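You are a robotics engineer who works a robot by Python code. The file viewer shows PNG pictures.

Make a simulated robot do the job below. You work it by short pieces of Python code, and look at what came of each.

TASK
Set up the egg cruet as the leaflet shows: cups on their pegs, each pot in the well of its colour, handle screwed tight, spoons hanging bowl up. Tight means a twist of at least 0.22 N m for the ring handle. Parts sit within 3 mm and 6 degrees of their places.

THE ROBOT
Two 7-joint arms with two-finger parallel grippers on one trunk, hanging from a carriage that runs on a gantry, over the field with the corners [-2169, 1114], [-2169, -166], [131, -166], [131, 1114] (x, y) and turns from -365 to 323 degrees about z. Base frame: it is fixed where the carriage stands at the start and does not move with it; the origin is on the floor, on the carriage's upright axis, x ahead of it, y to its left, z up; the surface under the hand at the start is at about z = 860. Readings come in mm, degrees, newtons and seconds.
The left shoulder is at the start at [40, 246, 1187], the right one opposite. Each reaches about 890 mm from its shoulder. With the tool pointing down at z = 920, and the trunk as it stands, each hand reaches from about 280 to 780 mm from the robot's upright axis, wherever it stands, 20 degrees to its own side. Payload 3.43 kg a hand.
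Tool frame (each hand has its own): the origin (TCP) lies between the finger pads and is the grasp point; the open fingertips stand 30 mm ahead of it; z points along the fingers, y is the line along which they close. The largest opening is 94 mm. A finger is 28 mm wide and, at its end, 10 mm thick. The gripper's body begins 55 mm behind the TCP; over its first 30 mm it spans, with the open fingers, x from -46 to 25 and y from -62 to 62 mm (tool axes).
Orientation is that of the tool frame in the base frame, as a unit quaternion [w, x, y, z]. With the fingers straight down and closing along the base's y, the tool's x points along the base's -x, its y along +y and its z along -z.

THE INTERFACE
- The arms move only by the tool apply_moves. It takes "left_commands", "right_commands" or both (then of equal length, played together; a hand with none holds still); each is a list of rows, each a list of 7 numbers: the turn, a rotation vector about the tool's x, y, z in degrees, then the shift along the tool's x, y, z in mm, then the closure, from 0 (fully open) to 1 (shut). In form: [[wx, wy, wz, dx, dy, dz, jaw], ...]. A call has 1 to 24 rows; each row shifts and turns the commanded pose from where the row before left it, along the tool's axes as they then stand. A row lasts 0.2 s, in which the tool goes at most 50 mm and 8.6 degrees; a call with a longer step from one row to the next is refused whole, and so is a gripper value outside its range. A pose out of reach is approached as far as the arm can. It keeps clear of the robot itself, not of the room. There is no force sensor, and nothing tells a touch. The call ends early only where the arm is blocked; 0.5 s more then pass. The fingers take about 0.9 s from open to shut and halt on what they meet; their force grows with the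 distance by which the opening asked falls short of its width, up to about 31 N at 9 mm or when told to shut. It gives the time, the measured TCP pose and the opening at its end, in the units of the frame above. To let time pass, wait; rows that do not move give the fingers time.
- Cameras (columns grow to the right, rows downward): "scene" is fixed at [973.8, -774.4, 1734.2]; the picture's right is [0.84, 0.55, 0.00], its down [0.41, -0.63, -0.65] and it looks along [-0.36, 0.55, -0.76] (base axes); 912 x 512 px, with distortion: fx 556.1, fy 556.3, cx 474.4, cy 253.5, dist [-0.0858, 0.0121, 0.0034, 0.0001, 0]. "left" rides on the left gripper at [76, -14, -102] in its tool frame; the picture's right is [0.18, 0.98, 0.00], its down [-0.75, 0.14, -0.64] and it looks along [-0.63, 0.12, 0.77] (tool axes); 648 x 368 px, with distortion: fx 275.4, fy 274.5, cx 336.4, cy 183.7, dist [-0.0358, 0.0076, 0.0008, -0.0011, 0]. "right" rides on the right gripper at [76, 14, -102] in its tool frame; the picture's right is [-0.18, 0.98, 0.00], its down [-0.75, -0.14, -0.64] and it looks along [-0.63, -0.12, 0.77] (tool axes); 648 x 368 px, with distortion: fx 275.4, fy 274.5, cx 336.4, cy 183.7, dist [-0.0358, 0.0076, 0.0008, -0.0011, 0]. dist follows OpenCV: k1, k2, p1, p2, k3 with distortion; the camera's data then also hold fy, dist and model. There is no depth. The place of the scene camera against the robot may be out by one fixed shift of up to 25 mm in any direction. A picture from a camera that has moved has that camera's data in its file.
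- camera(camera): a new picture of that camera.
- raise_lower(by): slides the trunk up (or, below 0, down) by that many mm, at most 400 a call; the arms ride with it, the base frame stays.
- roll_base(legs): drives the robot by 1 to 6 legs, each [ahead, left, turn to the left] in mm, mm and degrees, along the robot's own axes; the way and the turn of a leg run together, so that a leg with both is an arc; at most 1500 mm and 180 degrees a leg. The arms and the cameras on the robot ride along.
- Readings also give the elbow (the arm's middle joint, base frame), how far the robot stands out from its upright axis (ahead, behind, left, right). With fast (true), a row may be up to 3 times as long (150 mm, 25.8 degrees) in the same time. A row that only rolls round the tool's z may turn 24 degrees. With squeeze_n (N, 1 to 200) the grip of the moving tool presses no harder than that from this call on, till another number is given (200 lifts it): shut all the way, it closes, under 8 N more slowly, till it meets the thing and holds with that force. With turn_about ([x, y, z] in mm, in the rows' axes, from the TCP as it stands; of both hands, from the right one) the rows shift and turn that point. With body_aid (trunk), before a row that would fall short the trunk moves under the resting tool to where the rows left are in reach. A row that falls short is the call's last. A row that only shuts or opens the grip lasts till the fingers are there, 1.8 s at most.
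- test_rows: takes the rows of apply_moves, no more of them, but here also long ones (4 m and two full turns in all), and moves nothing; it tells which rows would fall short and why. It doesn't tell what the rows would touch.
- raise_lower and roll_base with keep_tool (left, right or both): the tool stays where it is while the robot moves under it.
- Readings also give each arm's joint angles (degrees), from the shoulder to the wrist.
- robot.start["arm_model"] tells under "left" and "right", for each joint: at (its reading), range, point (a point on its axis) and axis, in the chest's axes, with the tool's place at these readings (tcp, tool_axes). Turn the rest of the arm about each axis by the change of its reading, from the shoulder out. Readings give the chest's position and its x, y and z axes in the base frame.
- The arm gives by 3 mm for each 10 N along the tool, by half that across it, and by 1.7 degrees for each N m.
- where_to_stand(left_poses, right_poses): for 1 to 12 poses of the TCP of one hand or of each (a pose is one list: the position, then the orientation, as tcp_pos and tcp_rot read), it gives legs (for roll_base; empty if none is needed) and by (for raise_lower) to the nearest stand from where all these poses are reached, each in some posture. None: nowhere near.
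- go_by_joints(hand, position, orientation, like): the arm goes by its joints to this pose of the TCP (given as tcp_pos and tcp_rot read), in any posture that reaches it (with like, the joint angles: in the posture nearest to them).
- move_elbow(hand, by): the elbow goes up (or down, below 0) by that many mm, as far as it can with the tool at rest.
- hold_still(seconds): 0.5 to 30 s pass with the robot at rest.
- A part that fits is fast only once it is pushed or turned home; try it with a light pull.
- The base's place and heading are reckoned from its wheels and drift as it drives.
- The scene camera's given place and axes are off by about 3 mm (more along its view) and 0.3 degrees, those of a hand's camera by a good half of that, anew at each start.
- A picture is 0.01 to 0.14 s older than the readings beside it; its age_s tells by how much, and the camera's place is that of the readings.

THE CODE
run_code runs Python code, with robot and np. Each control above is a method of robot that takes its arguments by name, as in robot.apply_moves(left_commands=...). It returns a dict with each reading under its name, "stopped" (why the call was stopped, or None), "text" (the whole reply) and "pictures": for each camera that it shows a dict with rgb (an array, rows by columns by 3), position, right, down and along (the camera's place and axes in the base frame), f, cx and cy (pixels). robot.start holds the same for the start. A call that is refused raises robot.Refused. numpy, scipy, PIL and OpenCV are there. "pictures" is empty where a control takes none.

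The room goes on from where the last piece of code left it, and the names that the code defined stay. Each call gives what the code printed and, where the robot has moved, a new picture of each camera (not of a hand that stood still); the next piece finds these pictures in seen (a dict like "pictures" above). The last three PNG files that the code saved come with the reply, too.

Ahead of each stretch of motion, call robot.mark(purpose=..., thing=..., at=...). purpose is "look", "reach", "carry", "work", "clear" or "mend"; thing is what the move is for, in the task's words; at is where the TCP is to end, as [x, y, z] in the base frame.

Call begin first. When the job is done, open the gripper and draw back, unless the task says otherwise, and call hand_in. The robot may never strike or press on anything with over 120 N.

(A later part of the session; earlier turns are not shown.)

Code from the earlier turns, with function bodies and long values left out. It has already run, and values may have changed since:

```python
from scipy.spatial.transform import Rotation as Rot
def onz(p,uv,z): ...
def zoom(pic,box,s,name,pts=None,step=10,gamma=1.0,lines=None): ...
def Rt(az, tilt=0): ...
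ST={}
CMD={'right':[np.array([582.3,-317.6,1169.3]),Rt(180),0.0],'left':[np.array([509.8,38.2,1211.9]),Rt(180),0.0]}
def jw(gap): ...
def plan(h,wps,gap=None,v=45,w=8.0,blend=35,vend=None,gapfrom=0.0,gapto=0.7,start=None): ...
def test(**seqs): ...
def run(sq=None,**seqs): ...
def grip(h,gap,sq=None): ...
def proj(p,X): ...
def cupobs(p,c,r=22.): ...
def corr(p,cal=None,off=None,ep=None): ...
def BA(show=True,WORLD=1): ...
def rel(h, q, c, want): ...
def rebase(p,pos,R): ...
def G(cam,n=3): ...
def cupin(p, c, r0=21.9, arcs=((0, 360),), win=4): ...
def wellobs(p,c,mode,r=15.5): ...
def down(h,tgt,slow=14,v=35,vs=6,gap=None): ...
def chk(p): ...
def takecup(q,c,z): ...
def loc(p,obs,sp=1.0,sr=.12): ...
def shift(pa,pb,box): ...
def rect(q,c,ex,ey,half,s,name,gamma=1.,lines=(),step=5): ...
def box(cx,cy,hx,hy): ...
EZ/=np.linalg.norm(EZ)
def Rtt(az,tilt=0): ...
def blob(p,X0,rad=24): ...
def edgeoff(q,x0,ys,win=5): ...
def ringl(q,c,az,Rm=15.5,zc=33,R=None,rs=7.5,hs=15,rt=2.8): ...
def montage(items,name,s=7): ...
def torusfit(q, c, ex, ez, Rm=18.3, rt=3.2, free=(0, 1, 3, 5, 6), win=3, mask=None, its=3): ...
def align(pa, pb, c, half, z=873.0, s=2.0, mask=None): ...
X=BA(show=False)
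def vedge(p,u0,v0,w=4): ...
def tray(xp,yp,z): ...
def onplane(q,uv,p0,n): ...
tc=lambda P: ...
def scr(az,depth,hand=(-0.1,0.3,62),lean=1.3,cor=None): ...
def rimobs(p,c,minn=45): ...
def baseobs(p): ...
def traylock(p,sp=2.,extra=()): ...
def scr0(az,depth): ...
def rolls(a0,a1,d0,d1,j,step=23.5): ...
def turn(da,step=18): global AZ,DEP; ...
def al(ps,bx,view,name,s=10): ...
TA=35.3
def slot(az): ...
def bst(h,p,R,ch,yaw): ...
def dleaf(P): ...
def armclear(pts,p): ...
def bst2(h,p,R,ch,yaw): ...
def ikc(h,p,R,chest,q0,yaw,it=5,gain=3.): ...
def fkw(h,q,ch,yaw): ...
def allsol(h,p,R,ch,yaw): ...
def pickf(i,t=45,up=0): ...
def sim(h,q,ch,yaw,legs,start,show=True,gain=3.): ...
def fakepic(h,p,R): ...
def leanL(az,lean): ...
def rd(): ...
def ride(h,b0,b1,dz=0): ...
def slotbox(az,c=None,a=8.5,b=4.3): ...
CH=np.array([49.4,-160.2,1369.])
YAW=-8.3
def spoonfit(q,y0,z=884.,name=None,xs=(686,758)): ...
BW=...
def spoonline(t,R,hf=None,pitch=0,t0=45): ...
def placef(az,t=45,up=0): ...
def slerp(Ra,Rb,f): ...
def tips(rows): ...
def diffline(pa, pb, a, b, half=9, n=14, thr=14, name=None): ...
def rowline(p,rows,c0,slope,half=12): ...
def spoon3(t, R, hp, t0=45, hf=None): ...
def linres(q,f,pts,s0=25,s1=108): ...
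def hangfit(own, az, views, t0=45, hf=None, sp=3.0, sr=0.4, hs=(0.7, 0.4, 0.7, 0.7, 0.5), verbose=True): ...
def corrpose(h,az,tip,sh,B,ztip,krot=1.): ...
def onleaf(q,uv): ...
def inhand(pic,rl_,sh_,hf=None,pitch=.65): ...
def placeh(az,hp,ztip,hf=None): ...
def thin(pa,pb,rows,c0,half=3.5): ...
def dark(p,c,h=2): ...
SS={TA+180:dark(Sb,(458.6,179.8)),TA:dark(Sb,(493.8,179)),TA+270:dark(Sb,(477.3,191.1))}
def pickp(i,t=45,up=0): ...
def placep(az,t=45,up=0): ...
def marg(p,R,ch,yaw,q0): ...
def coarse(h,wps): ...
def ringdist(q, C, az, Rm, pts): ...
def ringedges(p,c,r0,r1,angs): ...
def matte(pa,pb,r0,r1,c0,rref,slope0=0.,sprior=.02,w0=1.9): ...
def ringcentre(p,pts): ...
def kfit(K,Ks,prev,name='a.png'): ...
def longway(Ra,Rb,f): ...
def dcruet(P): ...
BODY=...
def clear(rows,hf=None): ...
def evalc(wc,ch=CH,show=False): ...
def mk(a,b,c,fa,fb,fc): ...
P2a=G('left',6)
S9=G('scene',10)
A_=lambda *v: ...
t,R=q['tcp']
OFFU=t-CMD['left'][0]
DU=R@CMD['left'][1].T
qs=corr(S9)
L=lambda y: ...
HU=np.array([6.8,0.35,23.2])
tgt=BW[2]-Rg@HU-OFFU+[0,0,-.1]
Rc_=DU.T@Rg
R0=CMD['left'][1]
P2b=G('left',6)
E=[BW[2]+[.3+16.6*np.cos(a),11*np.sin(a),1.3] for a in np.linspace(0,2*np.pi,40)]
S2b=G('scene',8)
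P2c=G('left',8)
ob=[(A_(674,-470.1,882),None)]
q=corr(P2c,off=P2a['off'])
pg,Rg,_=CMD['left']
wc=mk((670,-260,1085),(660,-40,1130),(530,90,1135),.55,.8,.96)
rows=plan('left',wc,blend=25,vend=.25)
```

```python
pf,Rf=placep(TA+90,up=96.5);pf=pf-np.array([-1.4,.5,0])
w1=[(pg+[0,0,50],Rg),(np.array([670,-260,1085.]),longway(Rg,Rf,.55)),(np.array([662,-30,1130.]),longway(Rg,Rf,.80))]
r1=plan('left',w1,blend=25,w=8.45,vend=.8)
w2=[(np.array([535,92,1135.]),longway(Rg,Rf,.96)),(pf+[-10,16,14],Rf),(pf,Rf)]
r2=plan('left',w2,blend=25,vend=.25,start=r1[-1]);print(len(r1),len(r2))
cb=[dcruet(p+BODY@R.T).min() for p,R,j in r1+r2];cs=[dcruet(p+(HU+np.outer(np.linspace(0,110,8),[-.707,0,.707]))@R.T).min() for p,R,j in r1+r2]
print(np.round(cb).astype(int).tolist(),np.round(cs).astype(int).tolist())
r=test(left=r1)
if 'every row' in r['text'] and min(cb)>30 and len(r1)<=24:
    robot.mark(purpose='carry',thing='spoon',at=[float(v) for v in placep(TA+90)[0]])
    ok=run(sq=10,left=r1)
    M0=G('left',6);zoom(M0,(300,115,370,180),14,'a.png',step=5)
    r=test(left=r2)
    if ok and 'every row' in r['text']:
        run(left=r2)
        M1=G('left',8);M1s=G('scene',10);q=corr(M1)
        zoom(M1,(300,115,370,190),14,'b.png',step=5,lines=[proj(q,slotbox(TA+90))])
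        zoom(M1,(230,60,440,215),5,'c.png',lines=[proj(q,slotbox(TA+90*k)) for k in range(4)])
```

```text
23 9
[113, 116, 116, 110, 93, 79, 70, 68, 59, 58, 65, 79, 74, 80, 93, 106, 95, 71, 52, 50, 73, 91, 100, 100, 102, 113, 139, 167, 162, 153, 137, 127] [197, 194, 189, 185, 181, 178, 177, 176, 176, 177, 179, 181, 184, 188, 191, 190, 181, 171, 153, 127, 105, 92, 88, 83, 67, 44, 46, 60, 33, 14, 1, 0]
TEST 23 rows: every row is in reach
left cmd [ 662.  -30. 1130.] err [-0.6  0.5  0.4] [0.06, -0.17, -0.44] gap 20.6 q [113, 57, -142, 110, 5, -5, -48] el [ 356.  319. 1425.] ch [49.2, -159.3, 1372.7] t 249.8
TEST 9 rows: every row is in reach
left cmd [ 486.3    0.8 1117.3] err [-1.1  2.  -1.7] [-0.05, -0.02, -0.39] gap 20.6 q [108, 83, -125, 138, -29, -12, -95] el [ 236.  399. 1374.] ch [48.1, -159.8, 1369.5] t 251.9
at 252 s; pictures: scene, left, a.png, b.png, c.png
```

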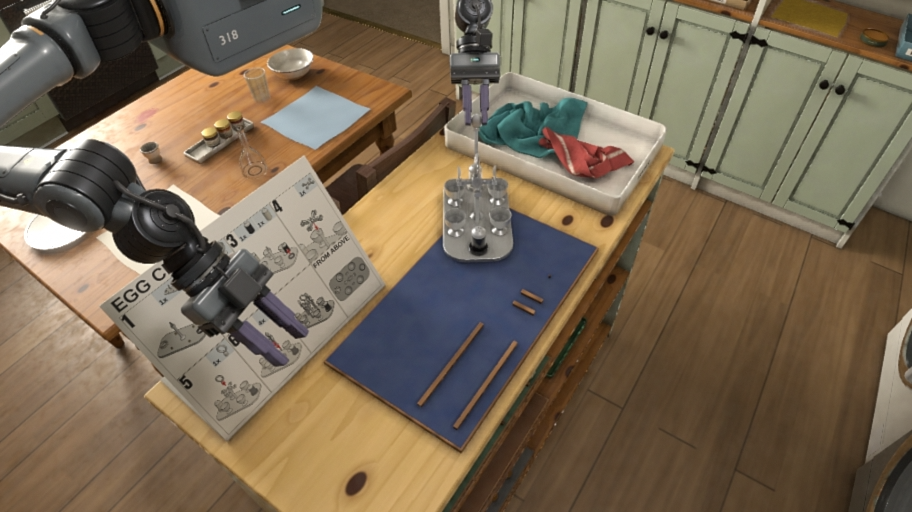

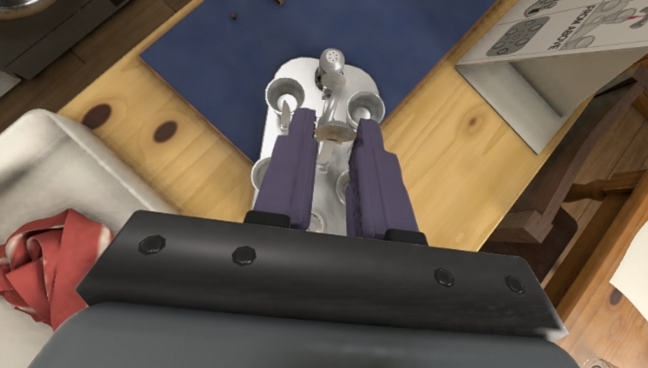

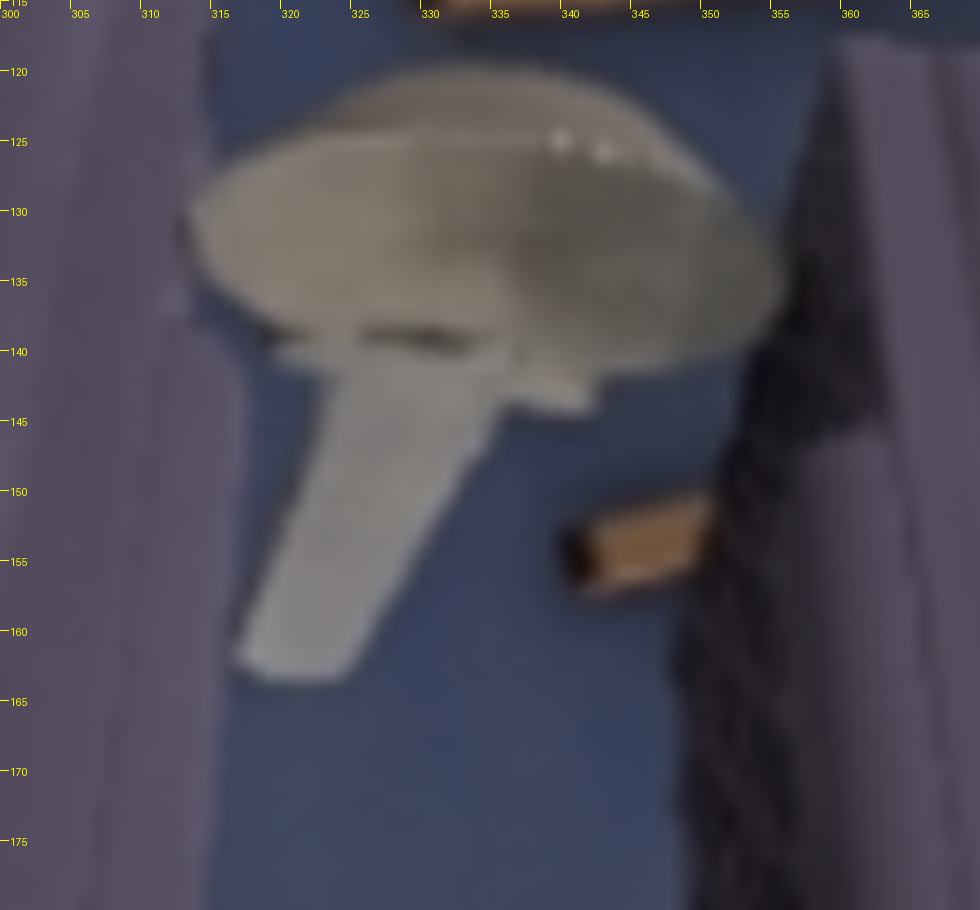

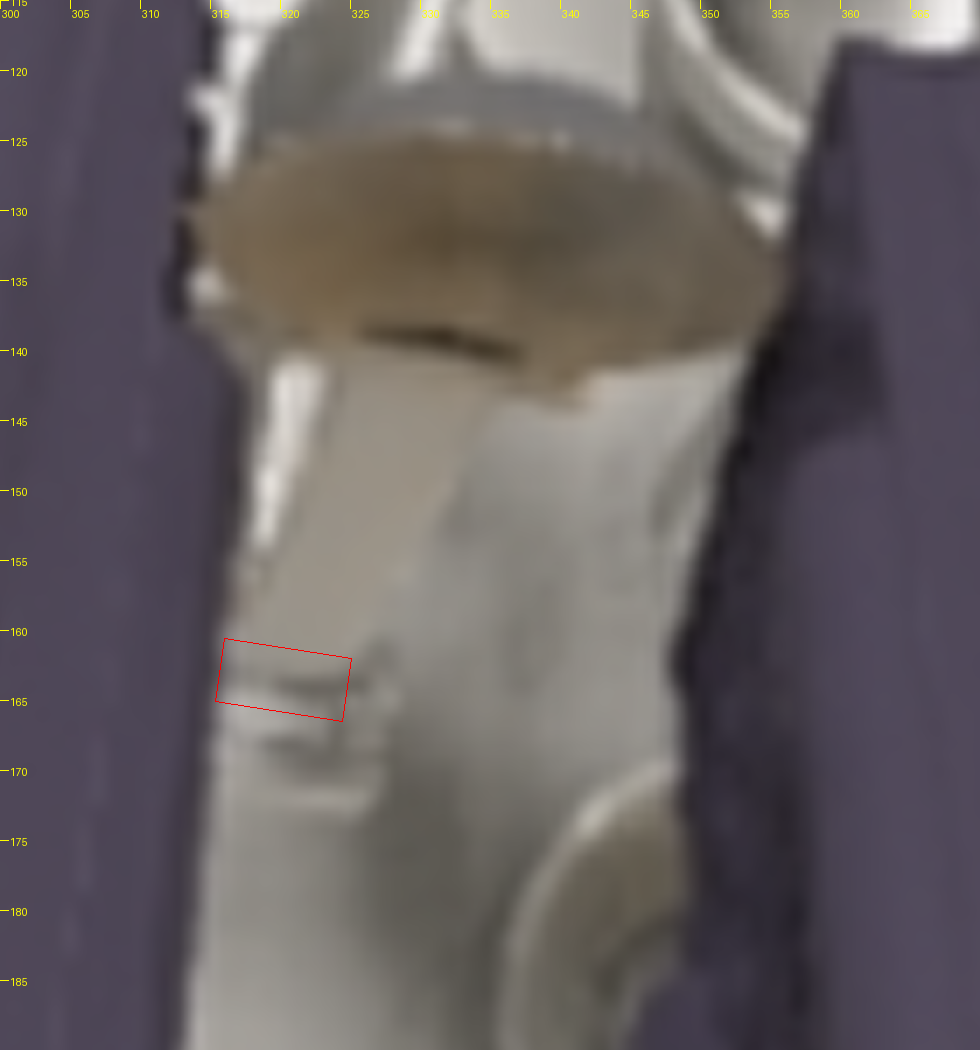

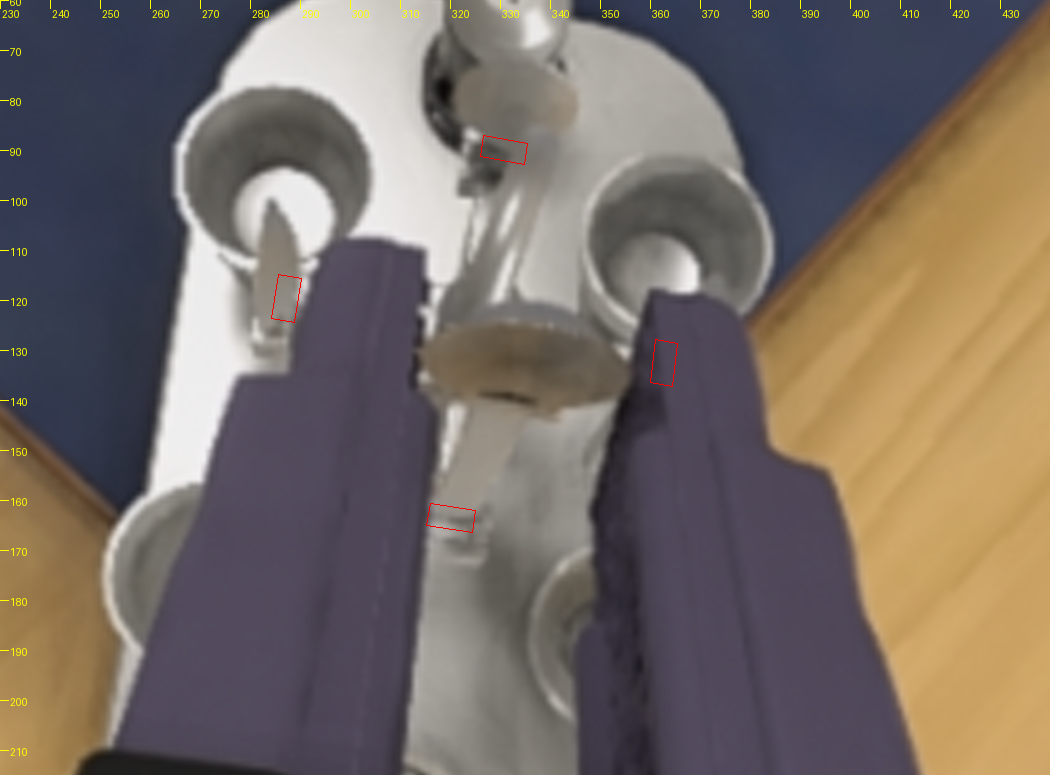

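```python
M1=G('left',20)
def enh(p,bx,s,name,lo=None,hi=None,lines=None):
    a=p['rgb'].astype(float);x0,y0,x1,y1=bx;r=a[y0+8:y1-2,x0+12:x1-4];lo=lo or np.percentile(r,3)-5;hi=hi or np.percentile(r,97)+10
    zoom(np.clip((a-lo)/(hi-lo)*255,0,255).astype(np.uint8),bx,s,name,step=2,lines=lines)
enh(M1,(308,150,338,180),32,'a.png',100,175)
q=corr(M1)
zoom(M1,(268,90,302,140),20,'b.png',step=2,lines=[proj(q,slotbox(TA,a=14,b=10.3))])
zoom(M1s,(460,115,495,175),16,'c.png',step=5,pts=proj(corr(M1s),[slot(TA+90)+EZ*k for k in (8,40,70,96)]))
```

```text
at 252 s; pictures: a.png, b.png, c.png
```

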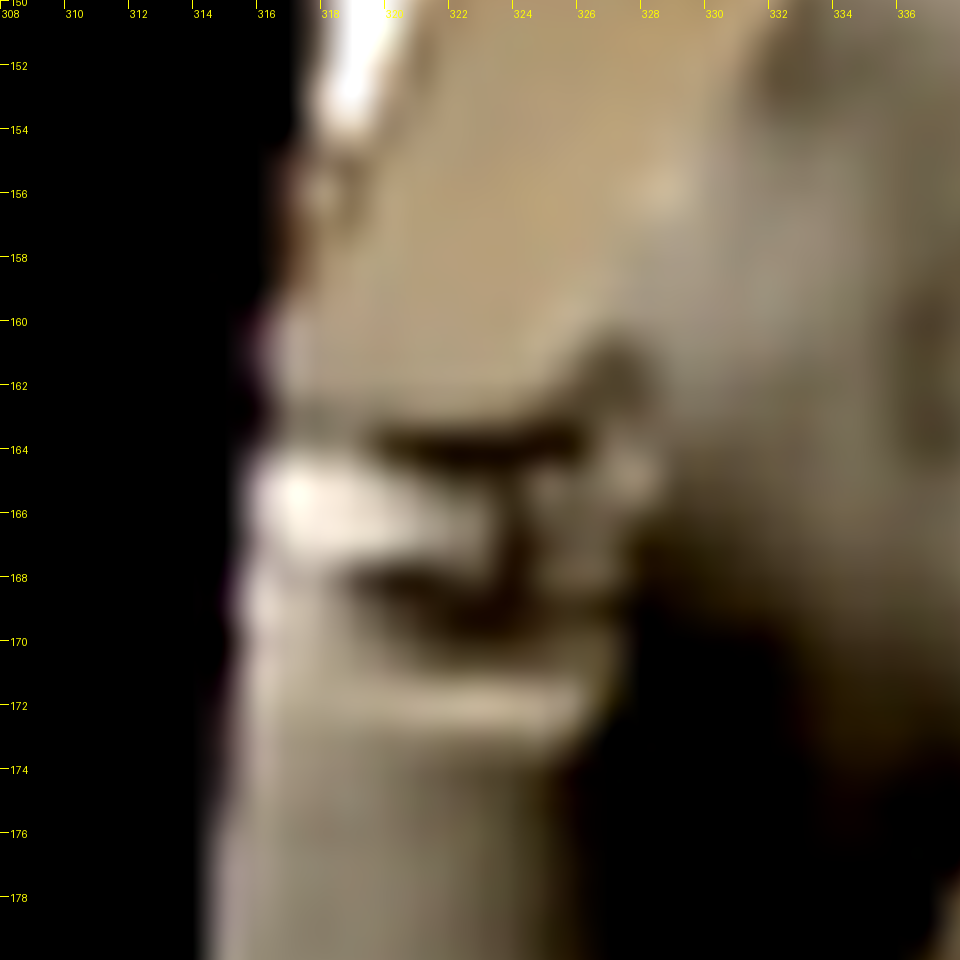

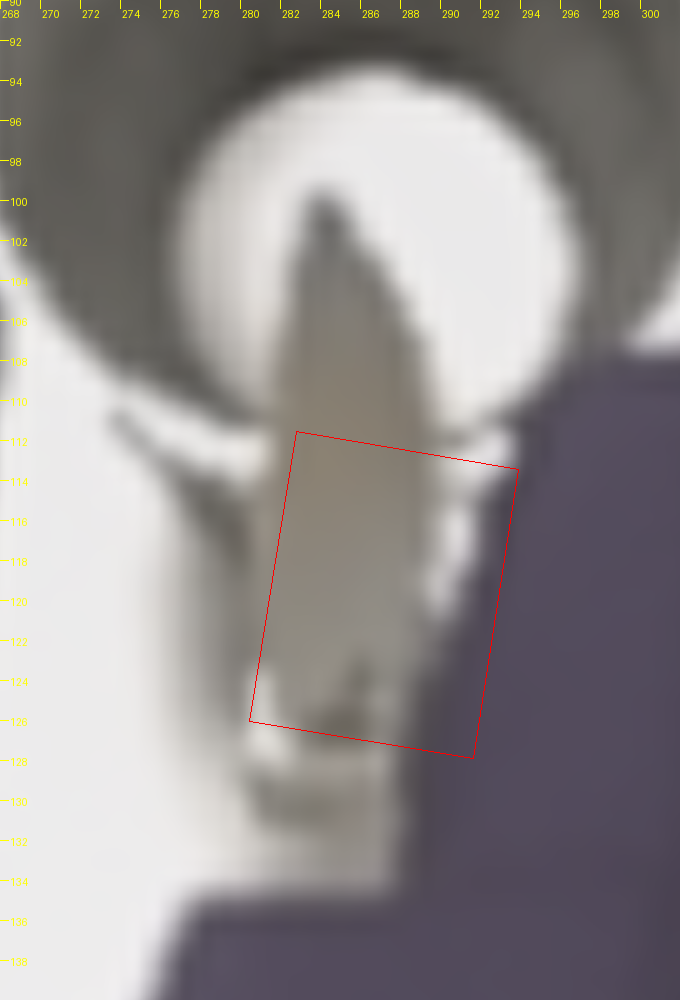

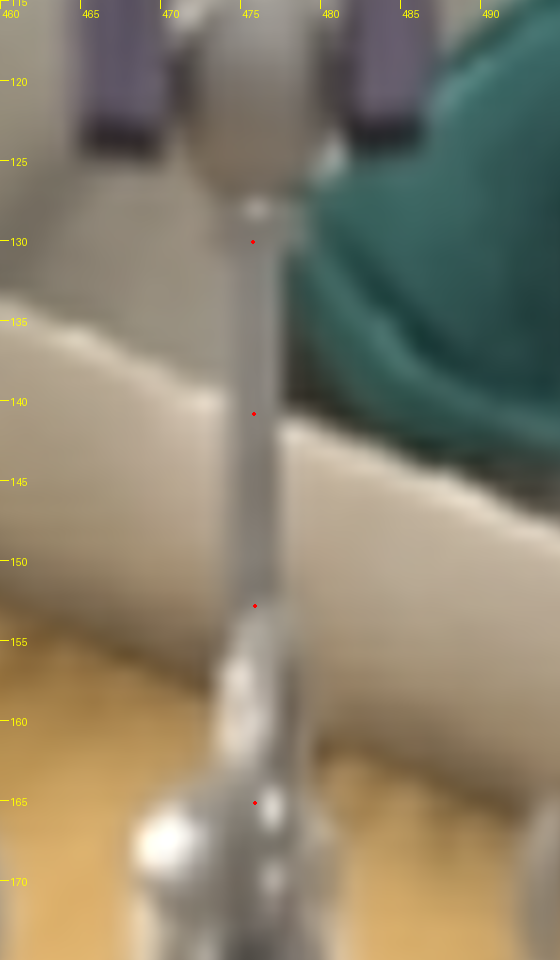

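```python
vs=[(M1s,dict(slots={k:v for k,v in SS.items()},sh=(475.9,130.8),line=np.array([(475.9,135),(475.95,143),(476,151)]),sg=.25)),
    (M1,dict(slots={TA+90:(319.8,165.3)},tip=(321,162.1),sh=(330.6,140.0),sg=.35))]
tip,sh,B,xx=hangfit(M1,TA+90,vs,t0=135,hf=HU,hs=(1.,.5,1.,.8,.7))
pn,Rn_=corrpose('left',TA+90,tip,sh,B,2.0);print(pn-CMD['left'][0])
if abs(tip[0]+1.9)<.7 and abs(tip[1])<1.2 and 5<tip[2]<10:
    run(left=plan('left',[(pn,Rn_)],v=5,w=2))
    M2=G('left',20);M2s=G('scene',10);enh(M2,(308,150,338,180),32,'a.png',100,175)
    zoom(M2,(300,115,370,190),12,'b.png',step=5)
```

```text
own off [-0.11, 0.11, 0.01, 1.21, -1.26, -0.72] in hand [-0.51, -0.42, 0.02, -0.39, 0.3] others [0.07, -0.1, 0.03, 0.29, -0.01, 0.15]
res [0.5, 0.6, 0.7, -0.6, -0.4, 0.1, 0.2, -0.1, 0.1, -0.3, -0.7, 0.5, 0.1, -0.6, 0.1, 0.4, -0.1]
tip r,t,z [-1.89, -0.03, 7.0] sd [0.44, 0.4, 0.8] shoulder [-1.23, -0.72, 95.39]
[-1.3  0.2 -4.9]
left cmd [ 485.     0.9 1112.5] err [-1.   1.8 -1. ] [-0.36, -0.34, -0.34] gap 20.6 q [107, 83, -126, 138, -28, -13, -96] el [ 237.  399. 1371.] ch [48.0, -159.7, 1369.5] t 252.6
at 253 s; pictures: scene, left, a.png, b.png
```

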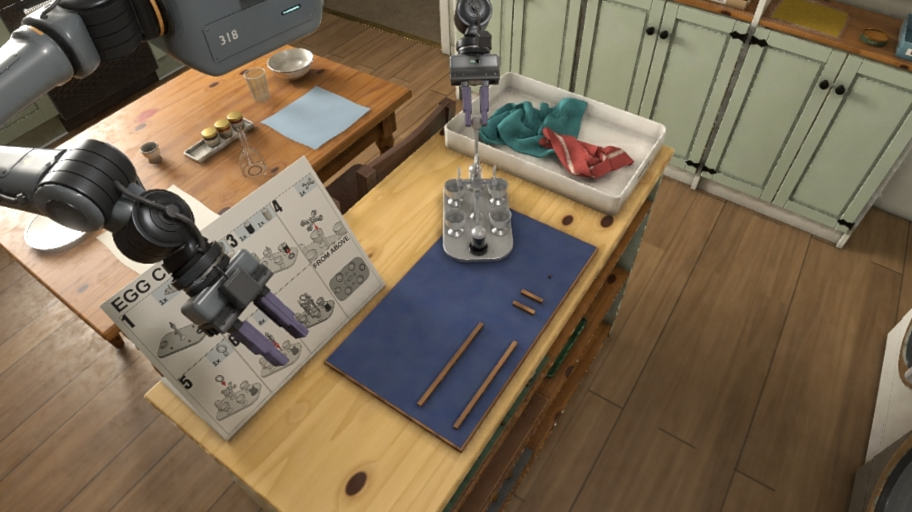

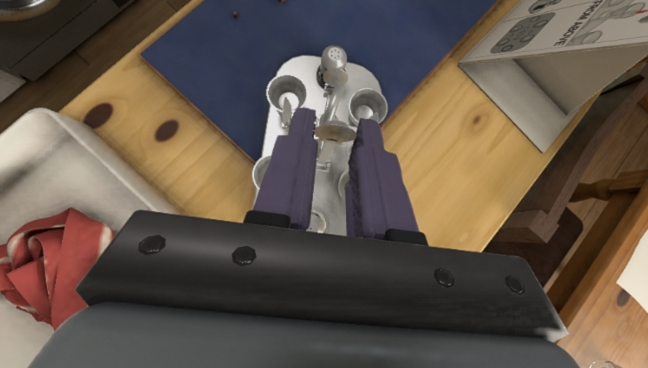

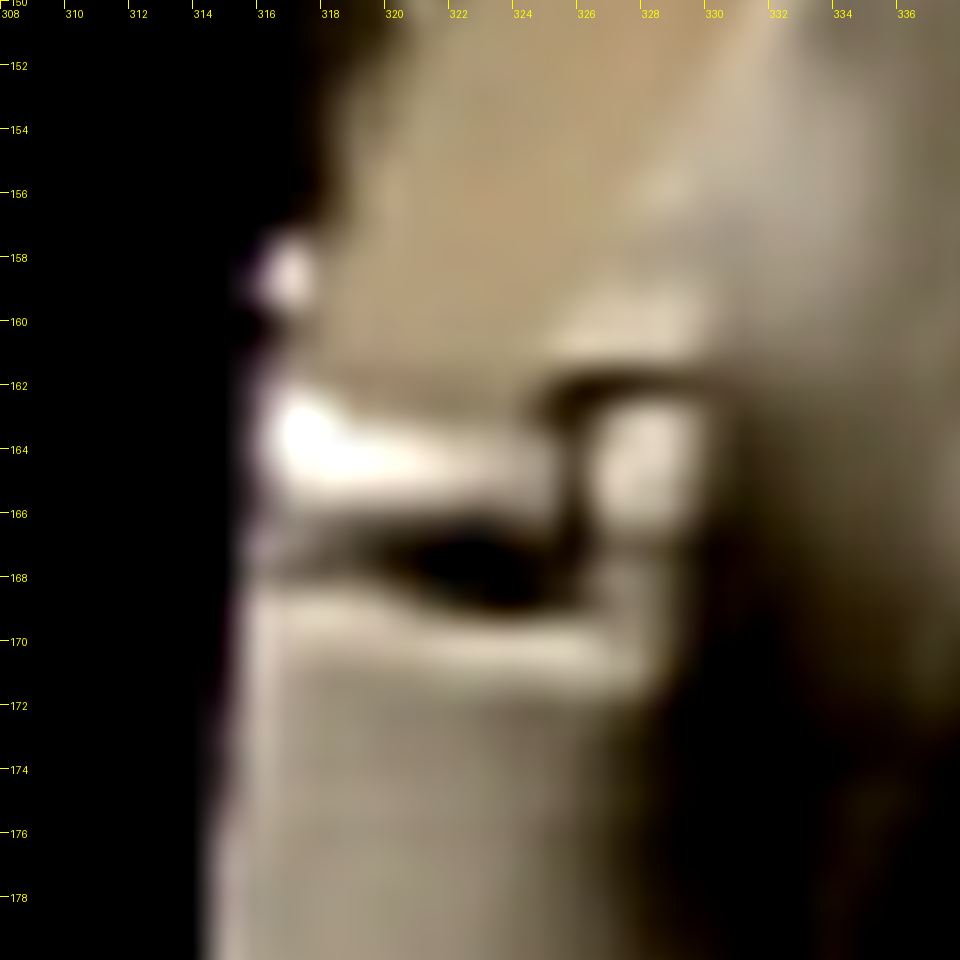

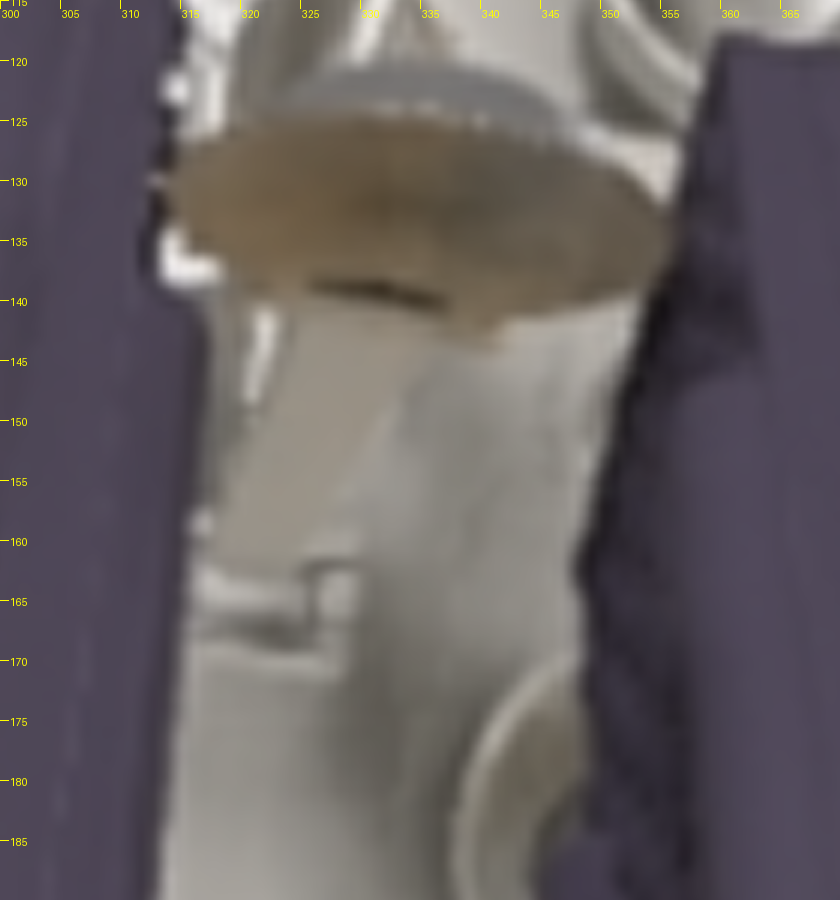

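```python
vs=[(M2,dict(slots={TA+90:(321.6,163.4)},tip=(321,161.6),sh=(330.6,139.8),sg=.3)),(M2s,dict(slots=SS,sh=np.array((475.9,130.8))+shift(M1s,M2s,(462,112,490,133))[:2],sg=.25))]
tip,sh,B,xx=hangfit(M2,TA+90,vs,t0=135,hf=HU,hs=(1.,.5,1.,.8,.7))
pn=CMD['left'][0]+B@np.array([-tip[0]*.9,-tip[1]*.8,min(-.6,.9-tip[2])]);print(B.T@(pn-CMD['left'][0]))
run(left=[(pn,Rn_,1.0)])
M3=G('left',20);M3s=G('scene',10);enh(M3,(308,150,338,180),32,'a.png',100,175)
```

```text
own off [-0.03, -0.11, 0.01, 1.81, -1.18, 0.72] in hand [-0.43, -0.45, -0.08, -0.62, 0.33] others [0.04, -0.06, -0.03, 0.29, 0.1, 0.04]
res [-0.1, -0.1, -0.3, 0.2, 0.5, -0.1, 0.2, 0.6, 0.4, -0.7, -0.7, 0.1, 0.1, 0.0]
tip r,t,z [-0.87, -0.97, 3.59] sd [0.38, 0.37, 0.78] shoulder [-0.42, -0.68, 91.98]
[ 0.8  0.8 -2.7]
left cmd [ 483.9    1.1 1109.8] err [-0.3  1.2 -0.3] [0.08, -0.15, -0.46] gap 20.6 q [107, 83, -126, 138, -29, -13, -96] el [ 236.  398. 1371.] ch [48.1, -159.7, 1369.5] t 253.3
at 253 s; pictures: scene, a.png
```

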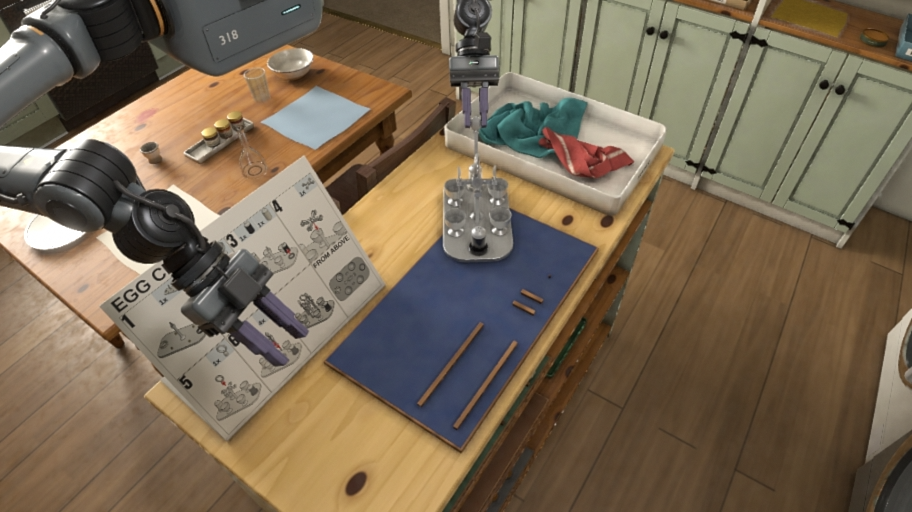

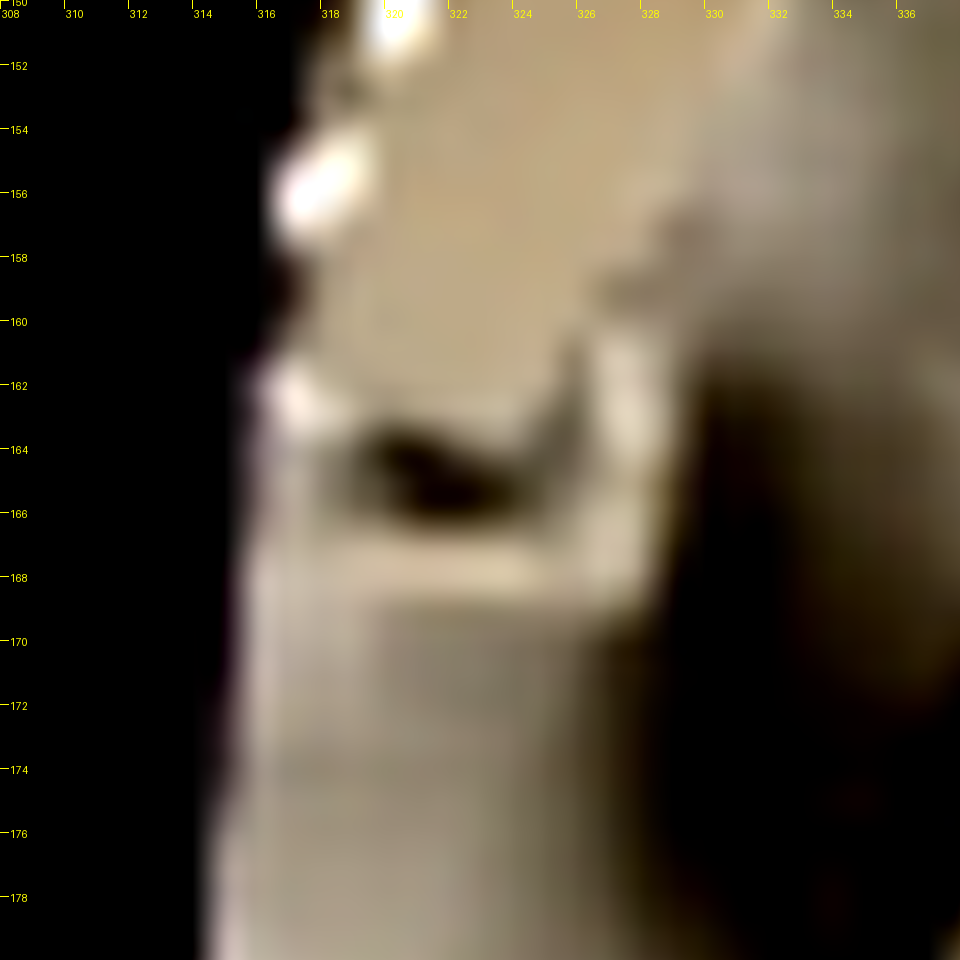

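```python
p0=CMD['left'][0].copy()
run(left=[(p0+B@np.array([-.15,0,-2]),Rn_,1.0),(p0+B@np.array([-.25,0,-4.5]),Rn_,1.0)])
M4=G('left',20);M4s=G('scene',10);enh(M4,(308,150,338,180),32,'a.png',100,175)
print('in hand',shift(M3,M4,(316,124,352,143)),'hand in scene',shift(M3s,M4s,(462,100,490,130)),'spoon in scene',shift(M3s,M4s,(471,118,481,136)),'tray',shift(M3s,M4s,(468,200,490,256)))
zoom(M4,(300,115,370,190),12,'b.png',step=5)
```

```text
left cmd [ 484.1    0.8 1105.3] err [-0.7  0.5 -2.3] [0.04, -0.13, -0.37] gap 20.6 q [106, 83, -126, 137, -28, -13, -97] el [ 240.  397. 1372.] ch [48.0, -159.8, 1369.5] t 254.0
in hand [-0.19, -0.1, 0.98] hand in scene [-0.22, 1.95, 0.93] spoon in scene [-0.18, 2.39, 0.94] tray [0.0, 0.0, 1.0]
at 254 s; pictures: scene, left, a.png, b.png
```

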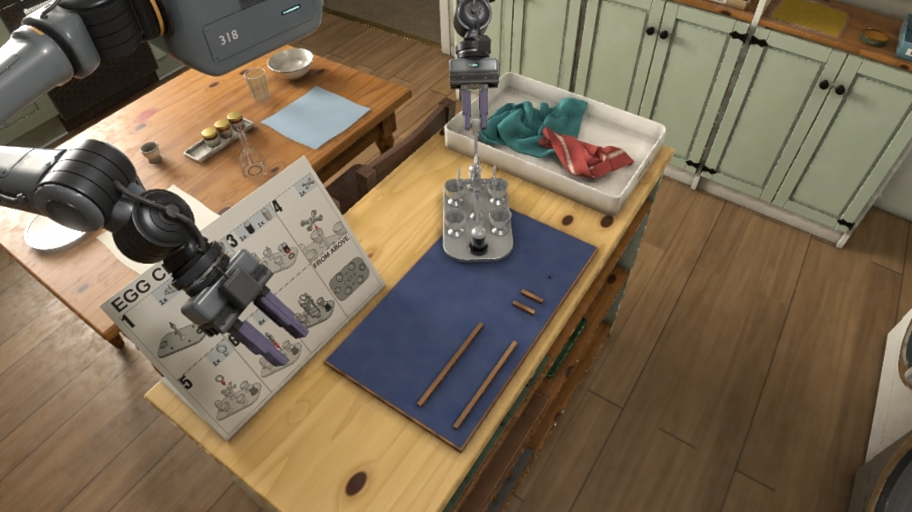

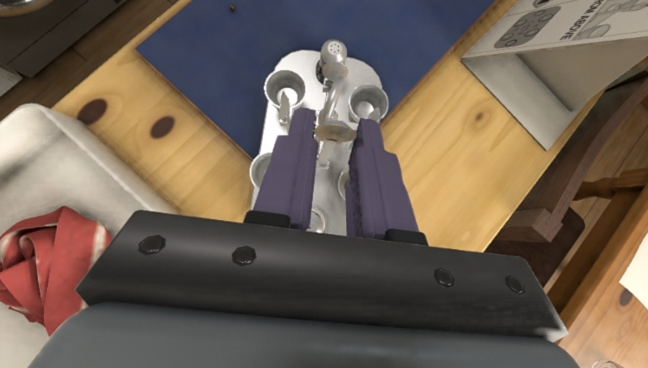

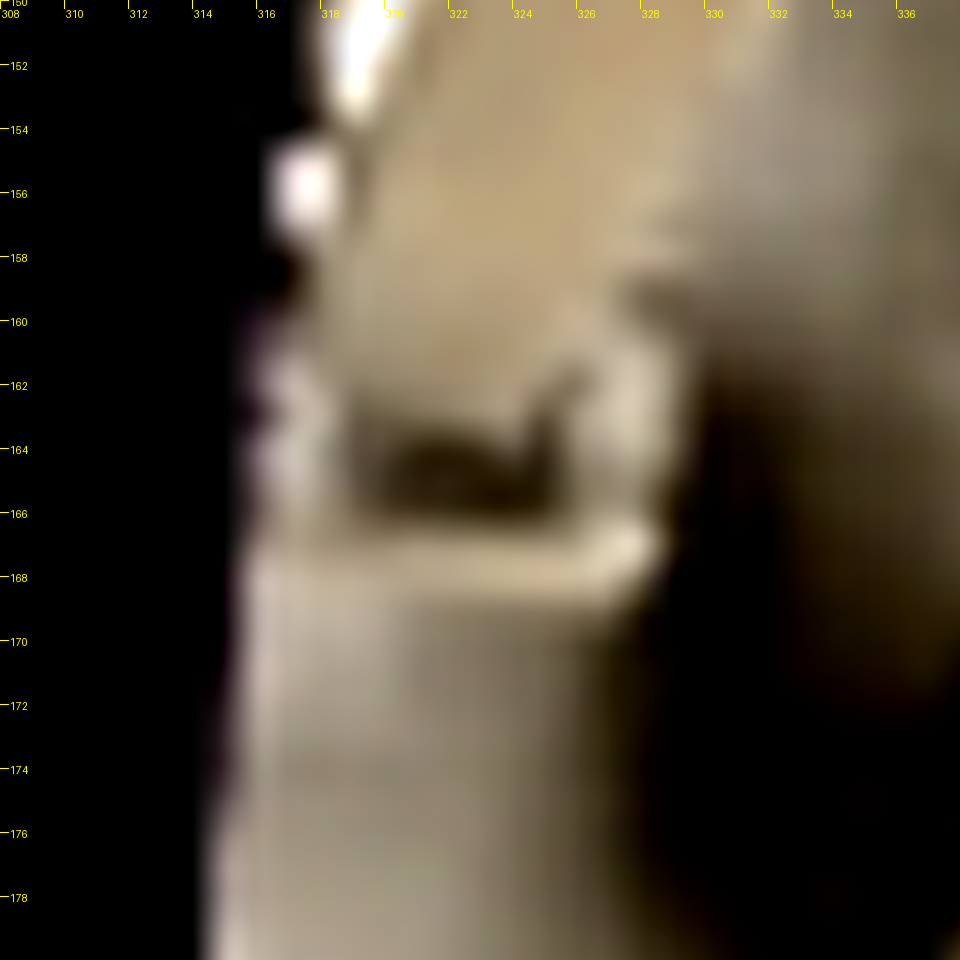

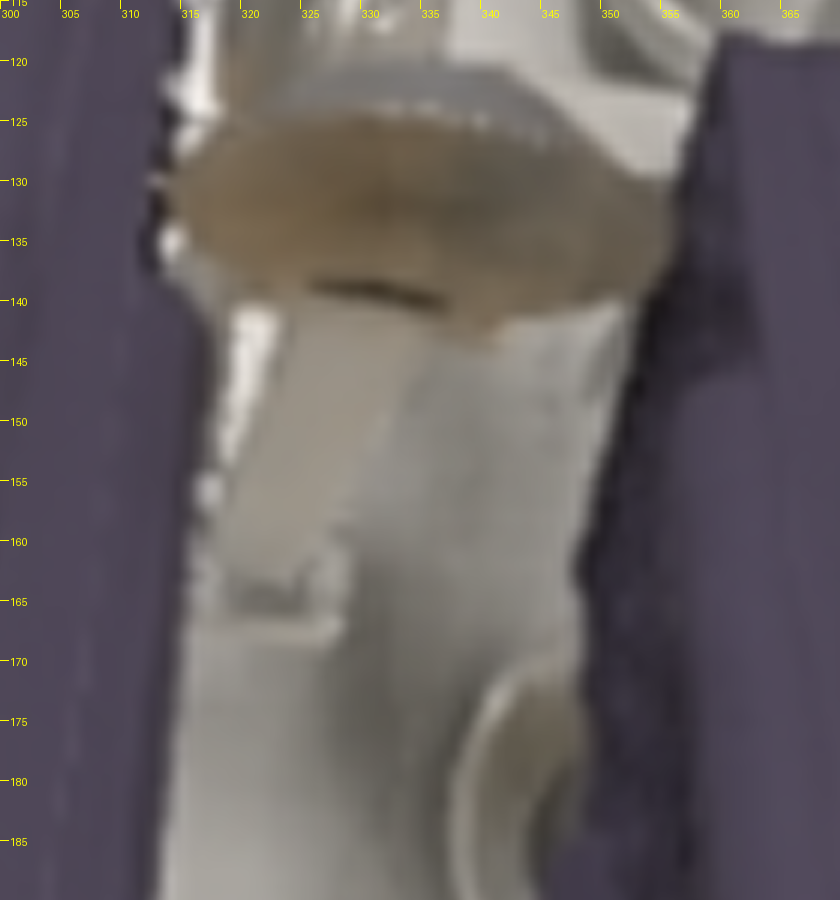

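```python
p0=CMD['left'][0].copy()
run(left=[(p0-EZ*d,Rn_,1.0) for d in (2,5,8)])
M5=G('left',4);M5s=G('scene',6);s_=shift(M3,M5,(316,124,352,143));print('in hand',s_)
try: h_=shift(M4s,M5s,(450,52,500,84))
except Exception: h_=[0,0,0]
print('hand in scene',h_)
if abs(s_[0])<1 and abs(s_[1])<1 and h_[1]>2.4:
    run(left=[(p0-EZ*d,Rn_,1.0) for d in (13,23,36,49,61,71,77.5,81.5,83.4)])
M6=G('left',10);M6s=G('scene',10);print('tray',shift(M3s,M6s,(468,200,490,256)))
zoom(M6,(280,90,390,190),9,'a.png',step=5);zoom(M6s,(440,125,515,205),12,'b.png',step=5)
```

```text
left cmd [ 484.2    0.7 1097.3] err [ 0.1  1.9 -2.1] [-0.02, -0.1, -0.5] gap 20.6 q [105, 82, -127, 136, -26, -14, -98] el [ 243.  397. 1371.] ch [48.0, -159.8, 1369.5] t 255.1
in hand [0.51, 0.11, 0.97]
hand in scene [0.41, 3.48, 0.97]
left cmd [ 485.1   -0.2 1021.9] err [ 0.2  1.1 -1.6] [0.08, -0.15, -0.46] gap 20.6 q [82, 77, -120, 129, -12, -16, -109] el [ 264.  384. 1342.] ch [49.2, -159.7, 1371.5] t 257.3
tray [0.01, -0.0, 1.0]
at 257 s; pictures: scene, left, a.png, b.png
```

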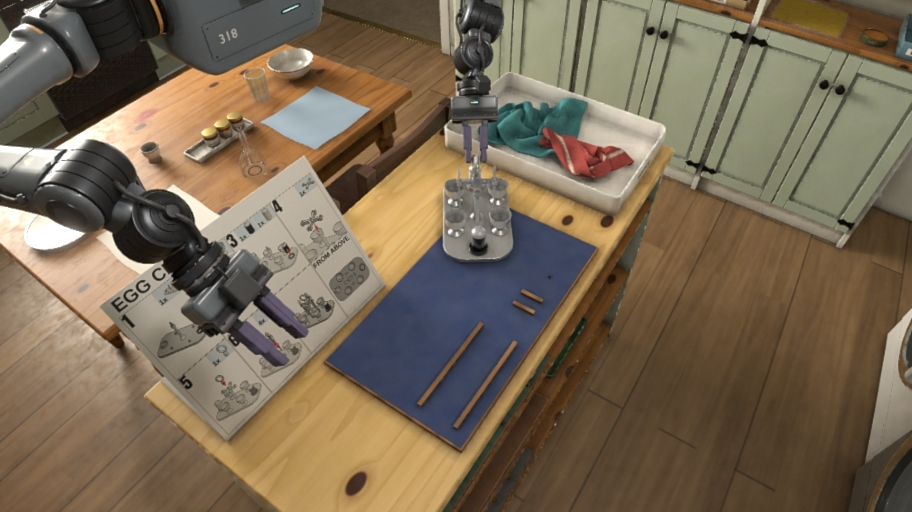

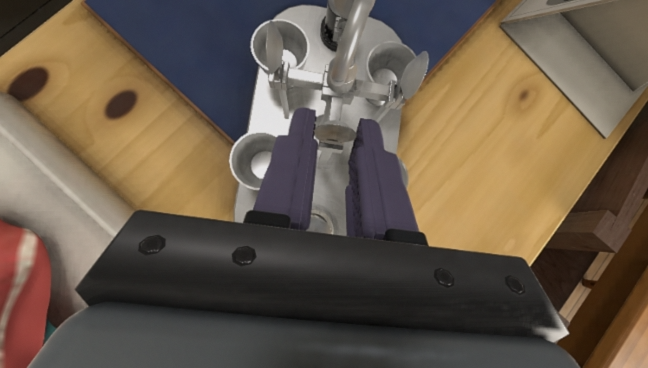

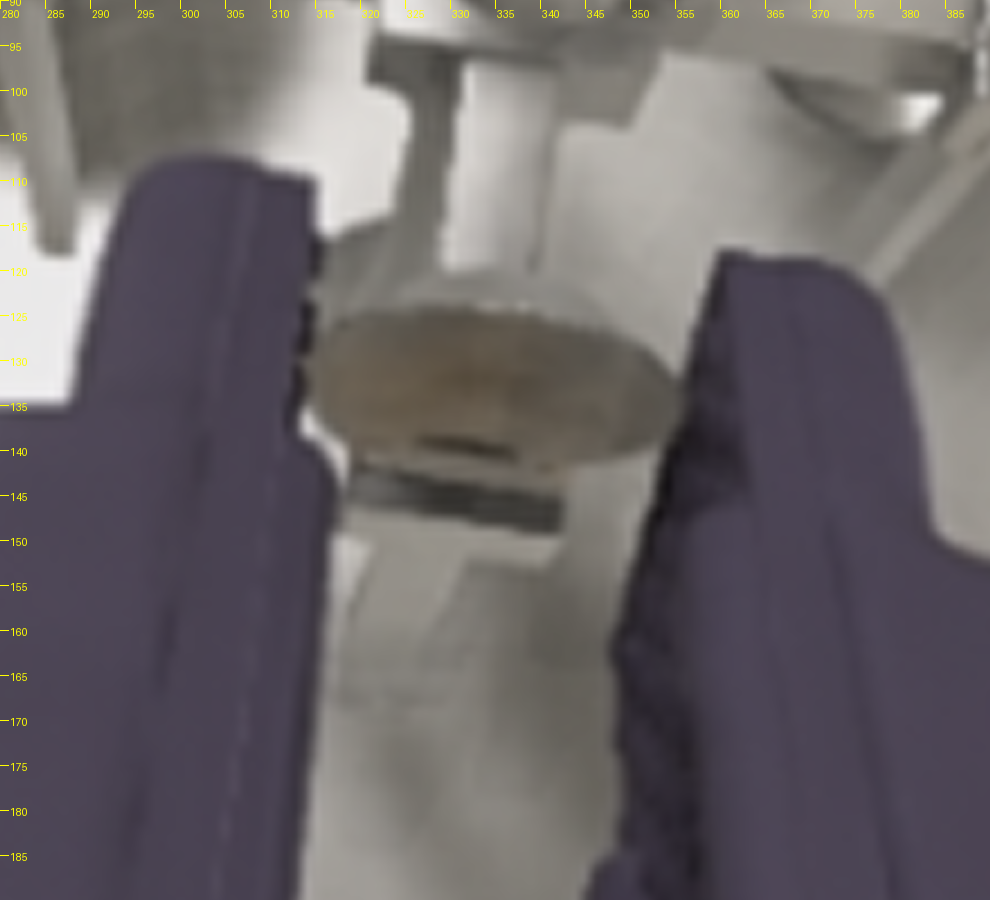

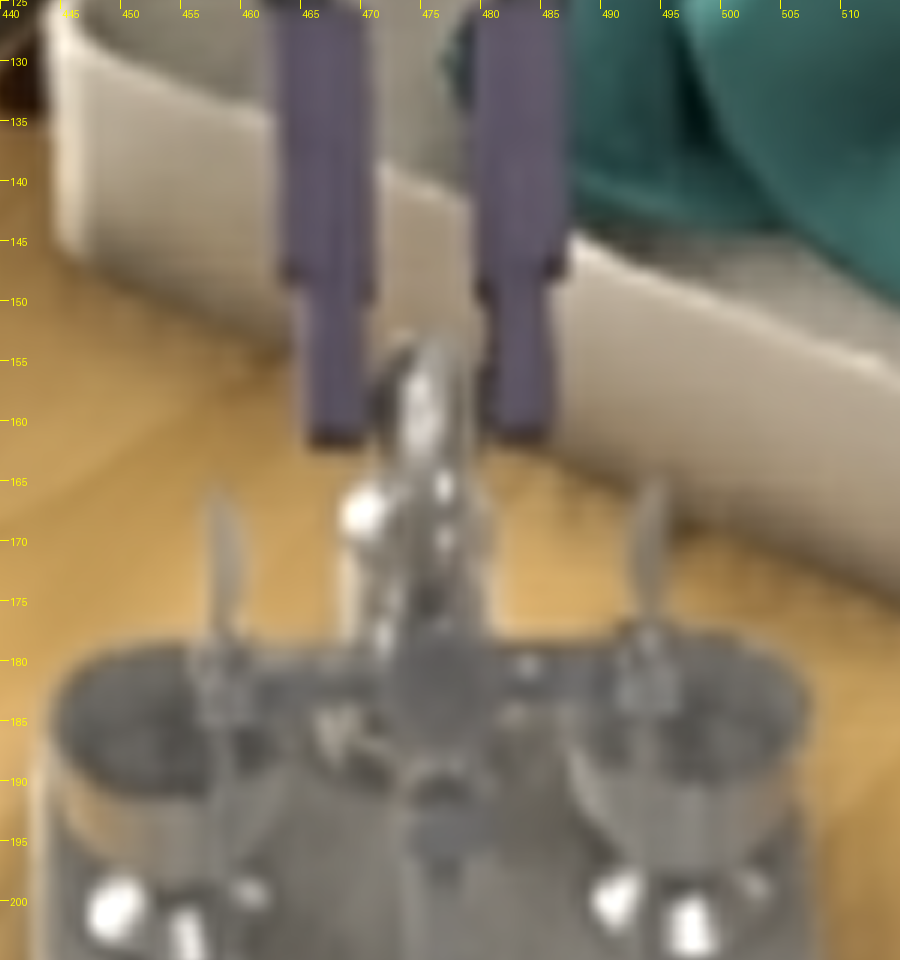

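```python
p0,R0,_=CMD['left'];pb=p0-R0[:,2]*45
PF=np.array([515,110,1095.]);RF=Rt(280,58)
wl=[(pb,R0),(PF,RF)]
rows=plan('left',wl,start=(p0,R0,jw(34)),blend=18,gap=80,gapfrom=.45,gapto=1.);clear(rows)
sim('left',np.array(ST['r']['left_joint angles']),CH,YAW,[('out',wl)],CMD['left'],gain=5)
r=test(left=rows)
if 'every row' in r['text']:
    robot.mark(purpose='clear',thing='spoon',at=[float(v) for v in PF])
    grip('left',34)
    run(left=rows)
    F1=G('left',12);F1s=G('scene',12)
    zoom(F1,(230,0,450,215),5,'a.png');zoom(F1s,(435,140,525,270),8,'b.png')
```

```text
[477, 11, 1035] body 81 leaf 300 zmin 1040 fing 6
   [473, 38, 1059] body 116 leaf 334 zmin 1063 fing 34
   [487, 61, 1071] body 134 leaf 371 zmin 1070 fing 52
   [500, 85, 1083] body 148 leaf 409 zmin 1077 fing 75
   [511, 102, 1091] body 161 leaf 438 zmin 1083 fing 94
   [515, 110, 1095] body 167 leaf 450 zmin 1085 fing 102
  out: n6 margin 12 err 0.0 leaf 325 q [90, 90, -112, 111, -29, 36, -131] el [ 204.  408. 1357.] wr [ 487.  269. 1196.]
TEST 6 rows: every row is in reach
left cmd [ 485.1   -0.2 1021.9] err [ 0.1  1.1 -1.1] [0.08, -0.15, -0.46] gap 33.8 q [82, 77, -120, 129, -12, -16, -109] el [ 264.  384. 1342.] ch [49.2, -159.8, 1371.4] t 258.0
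left cmd [ 515.  110. 1095.] err [-0.5  1.3 -0.2] [0.01, -0.24, -0.22] gap 79.5 q [89, 89, -111, 110, -29, 36, -131] el [ 202.  408. 1359.] ch [49.1, -159.8, 1371.4] t 259.7
at 260 s; pictures: scene, left, a.png, b.png
```

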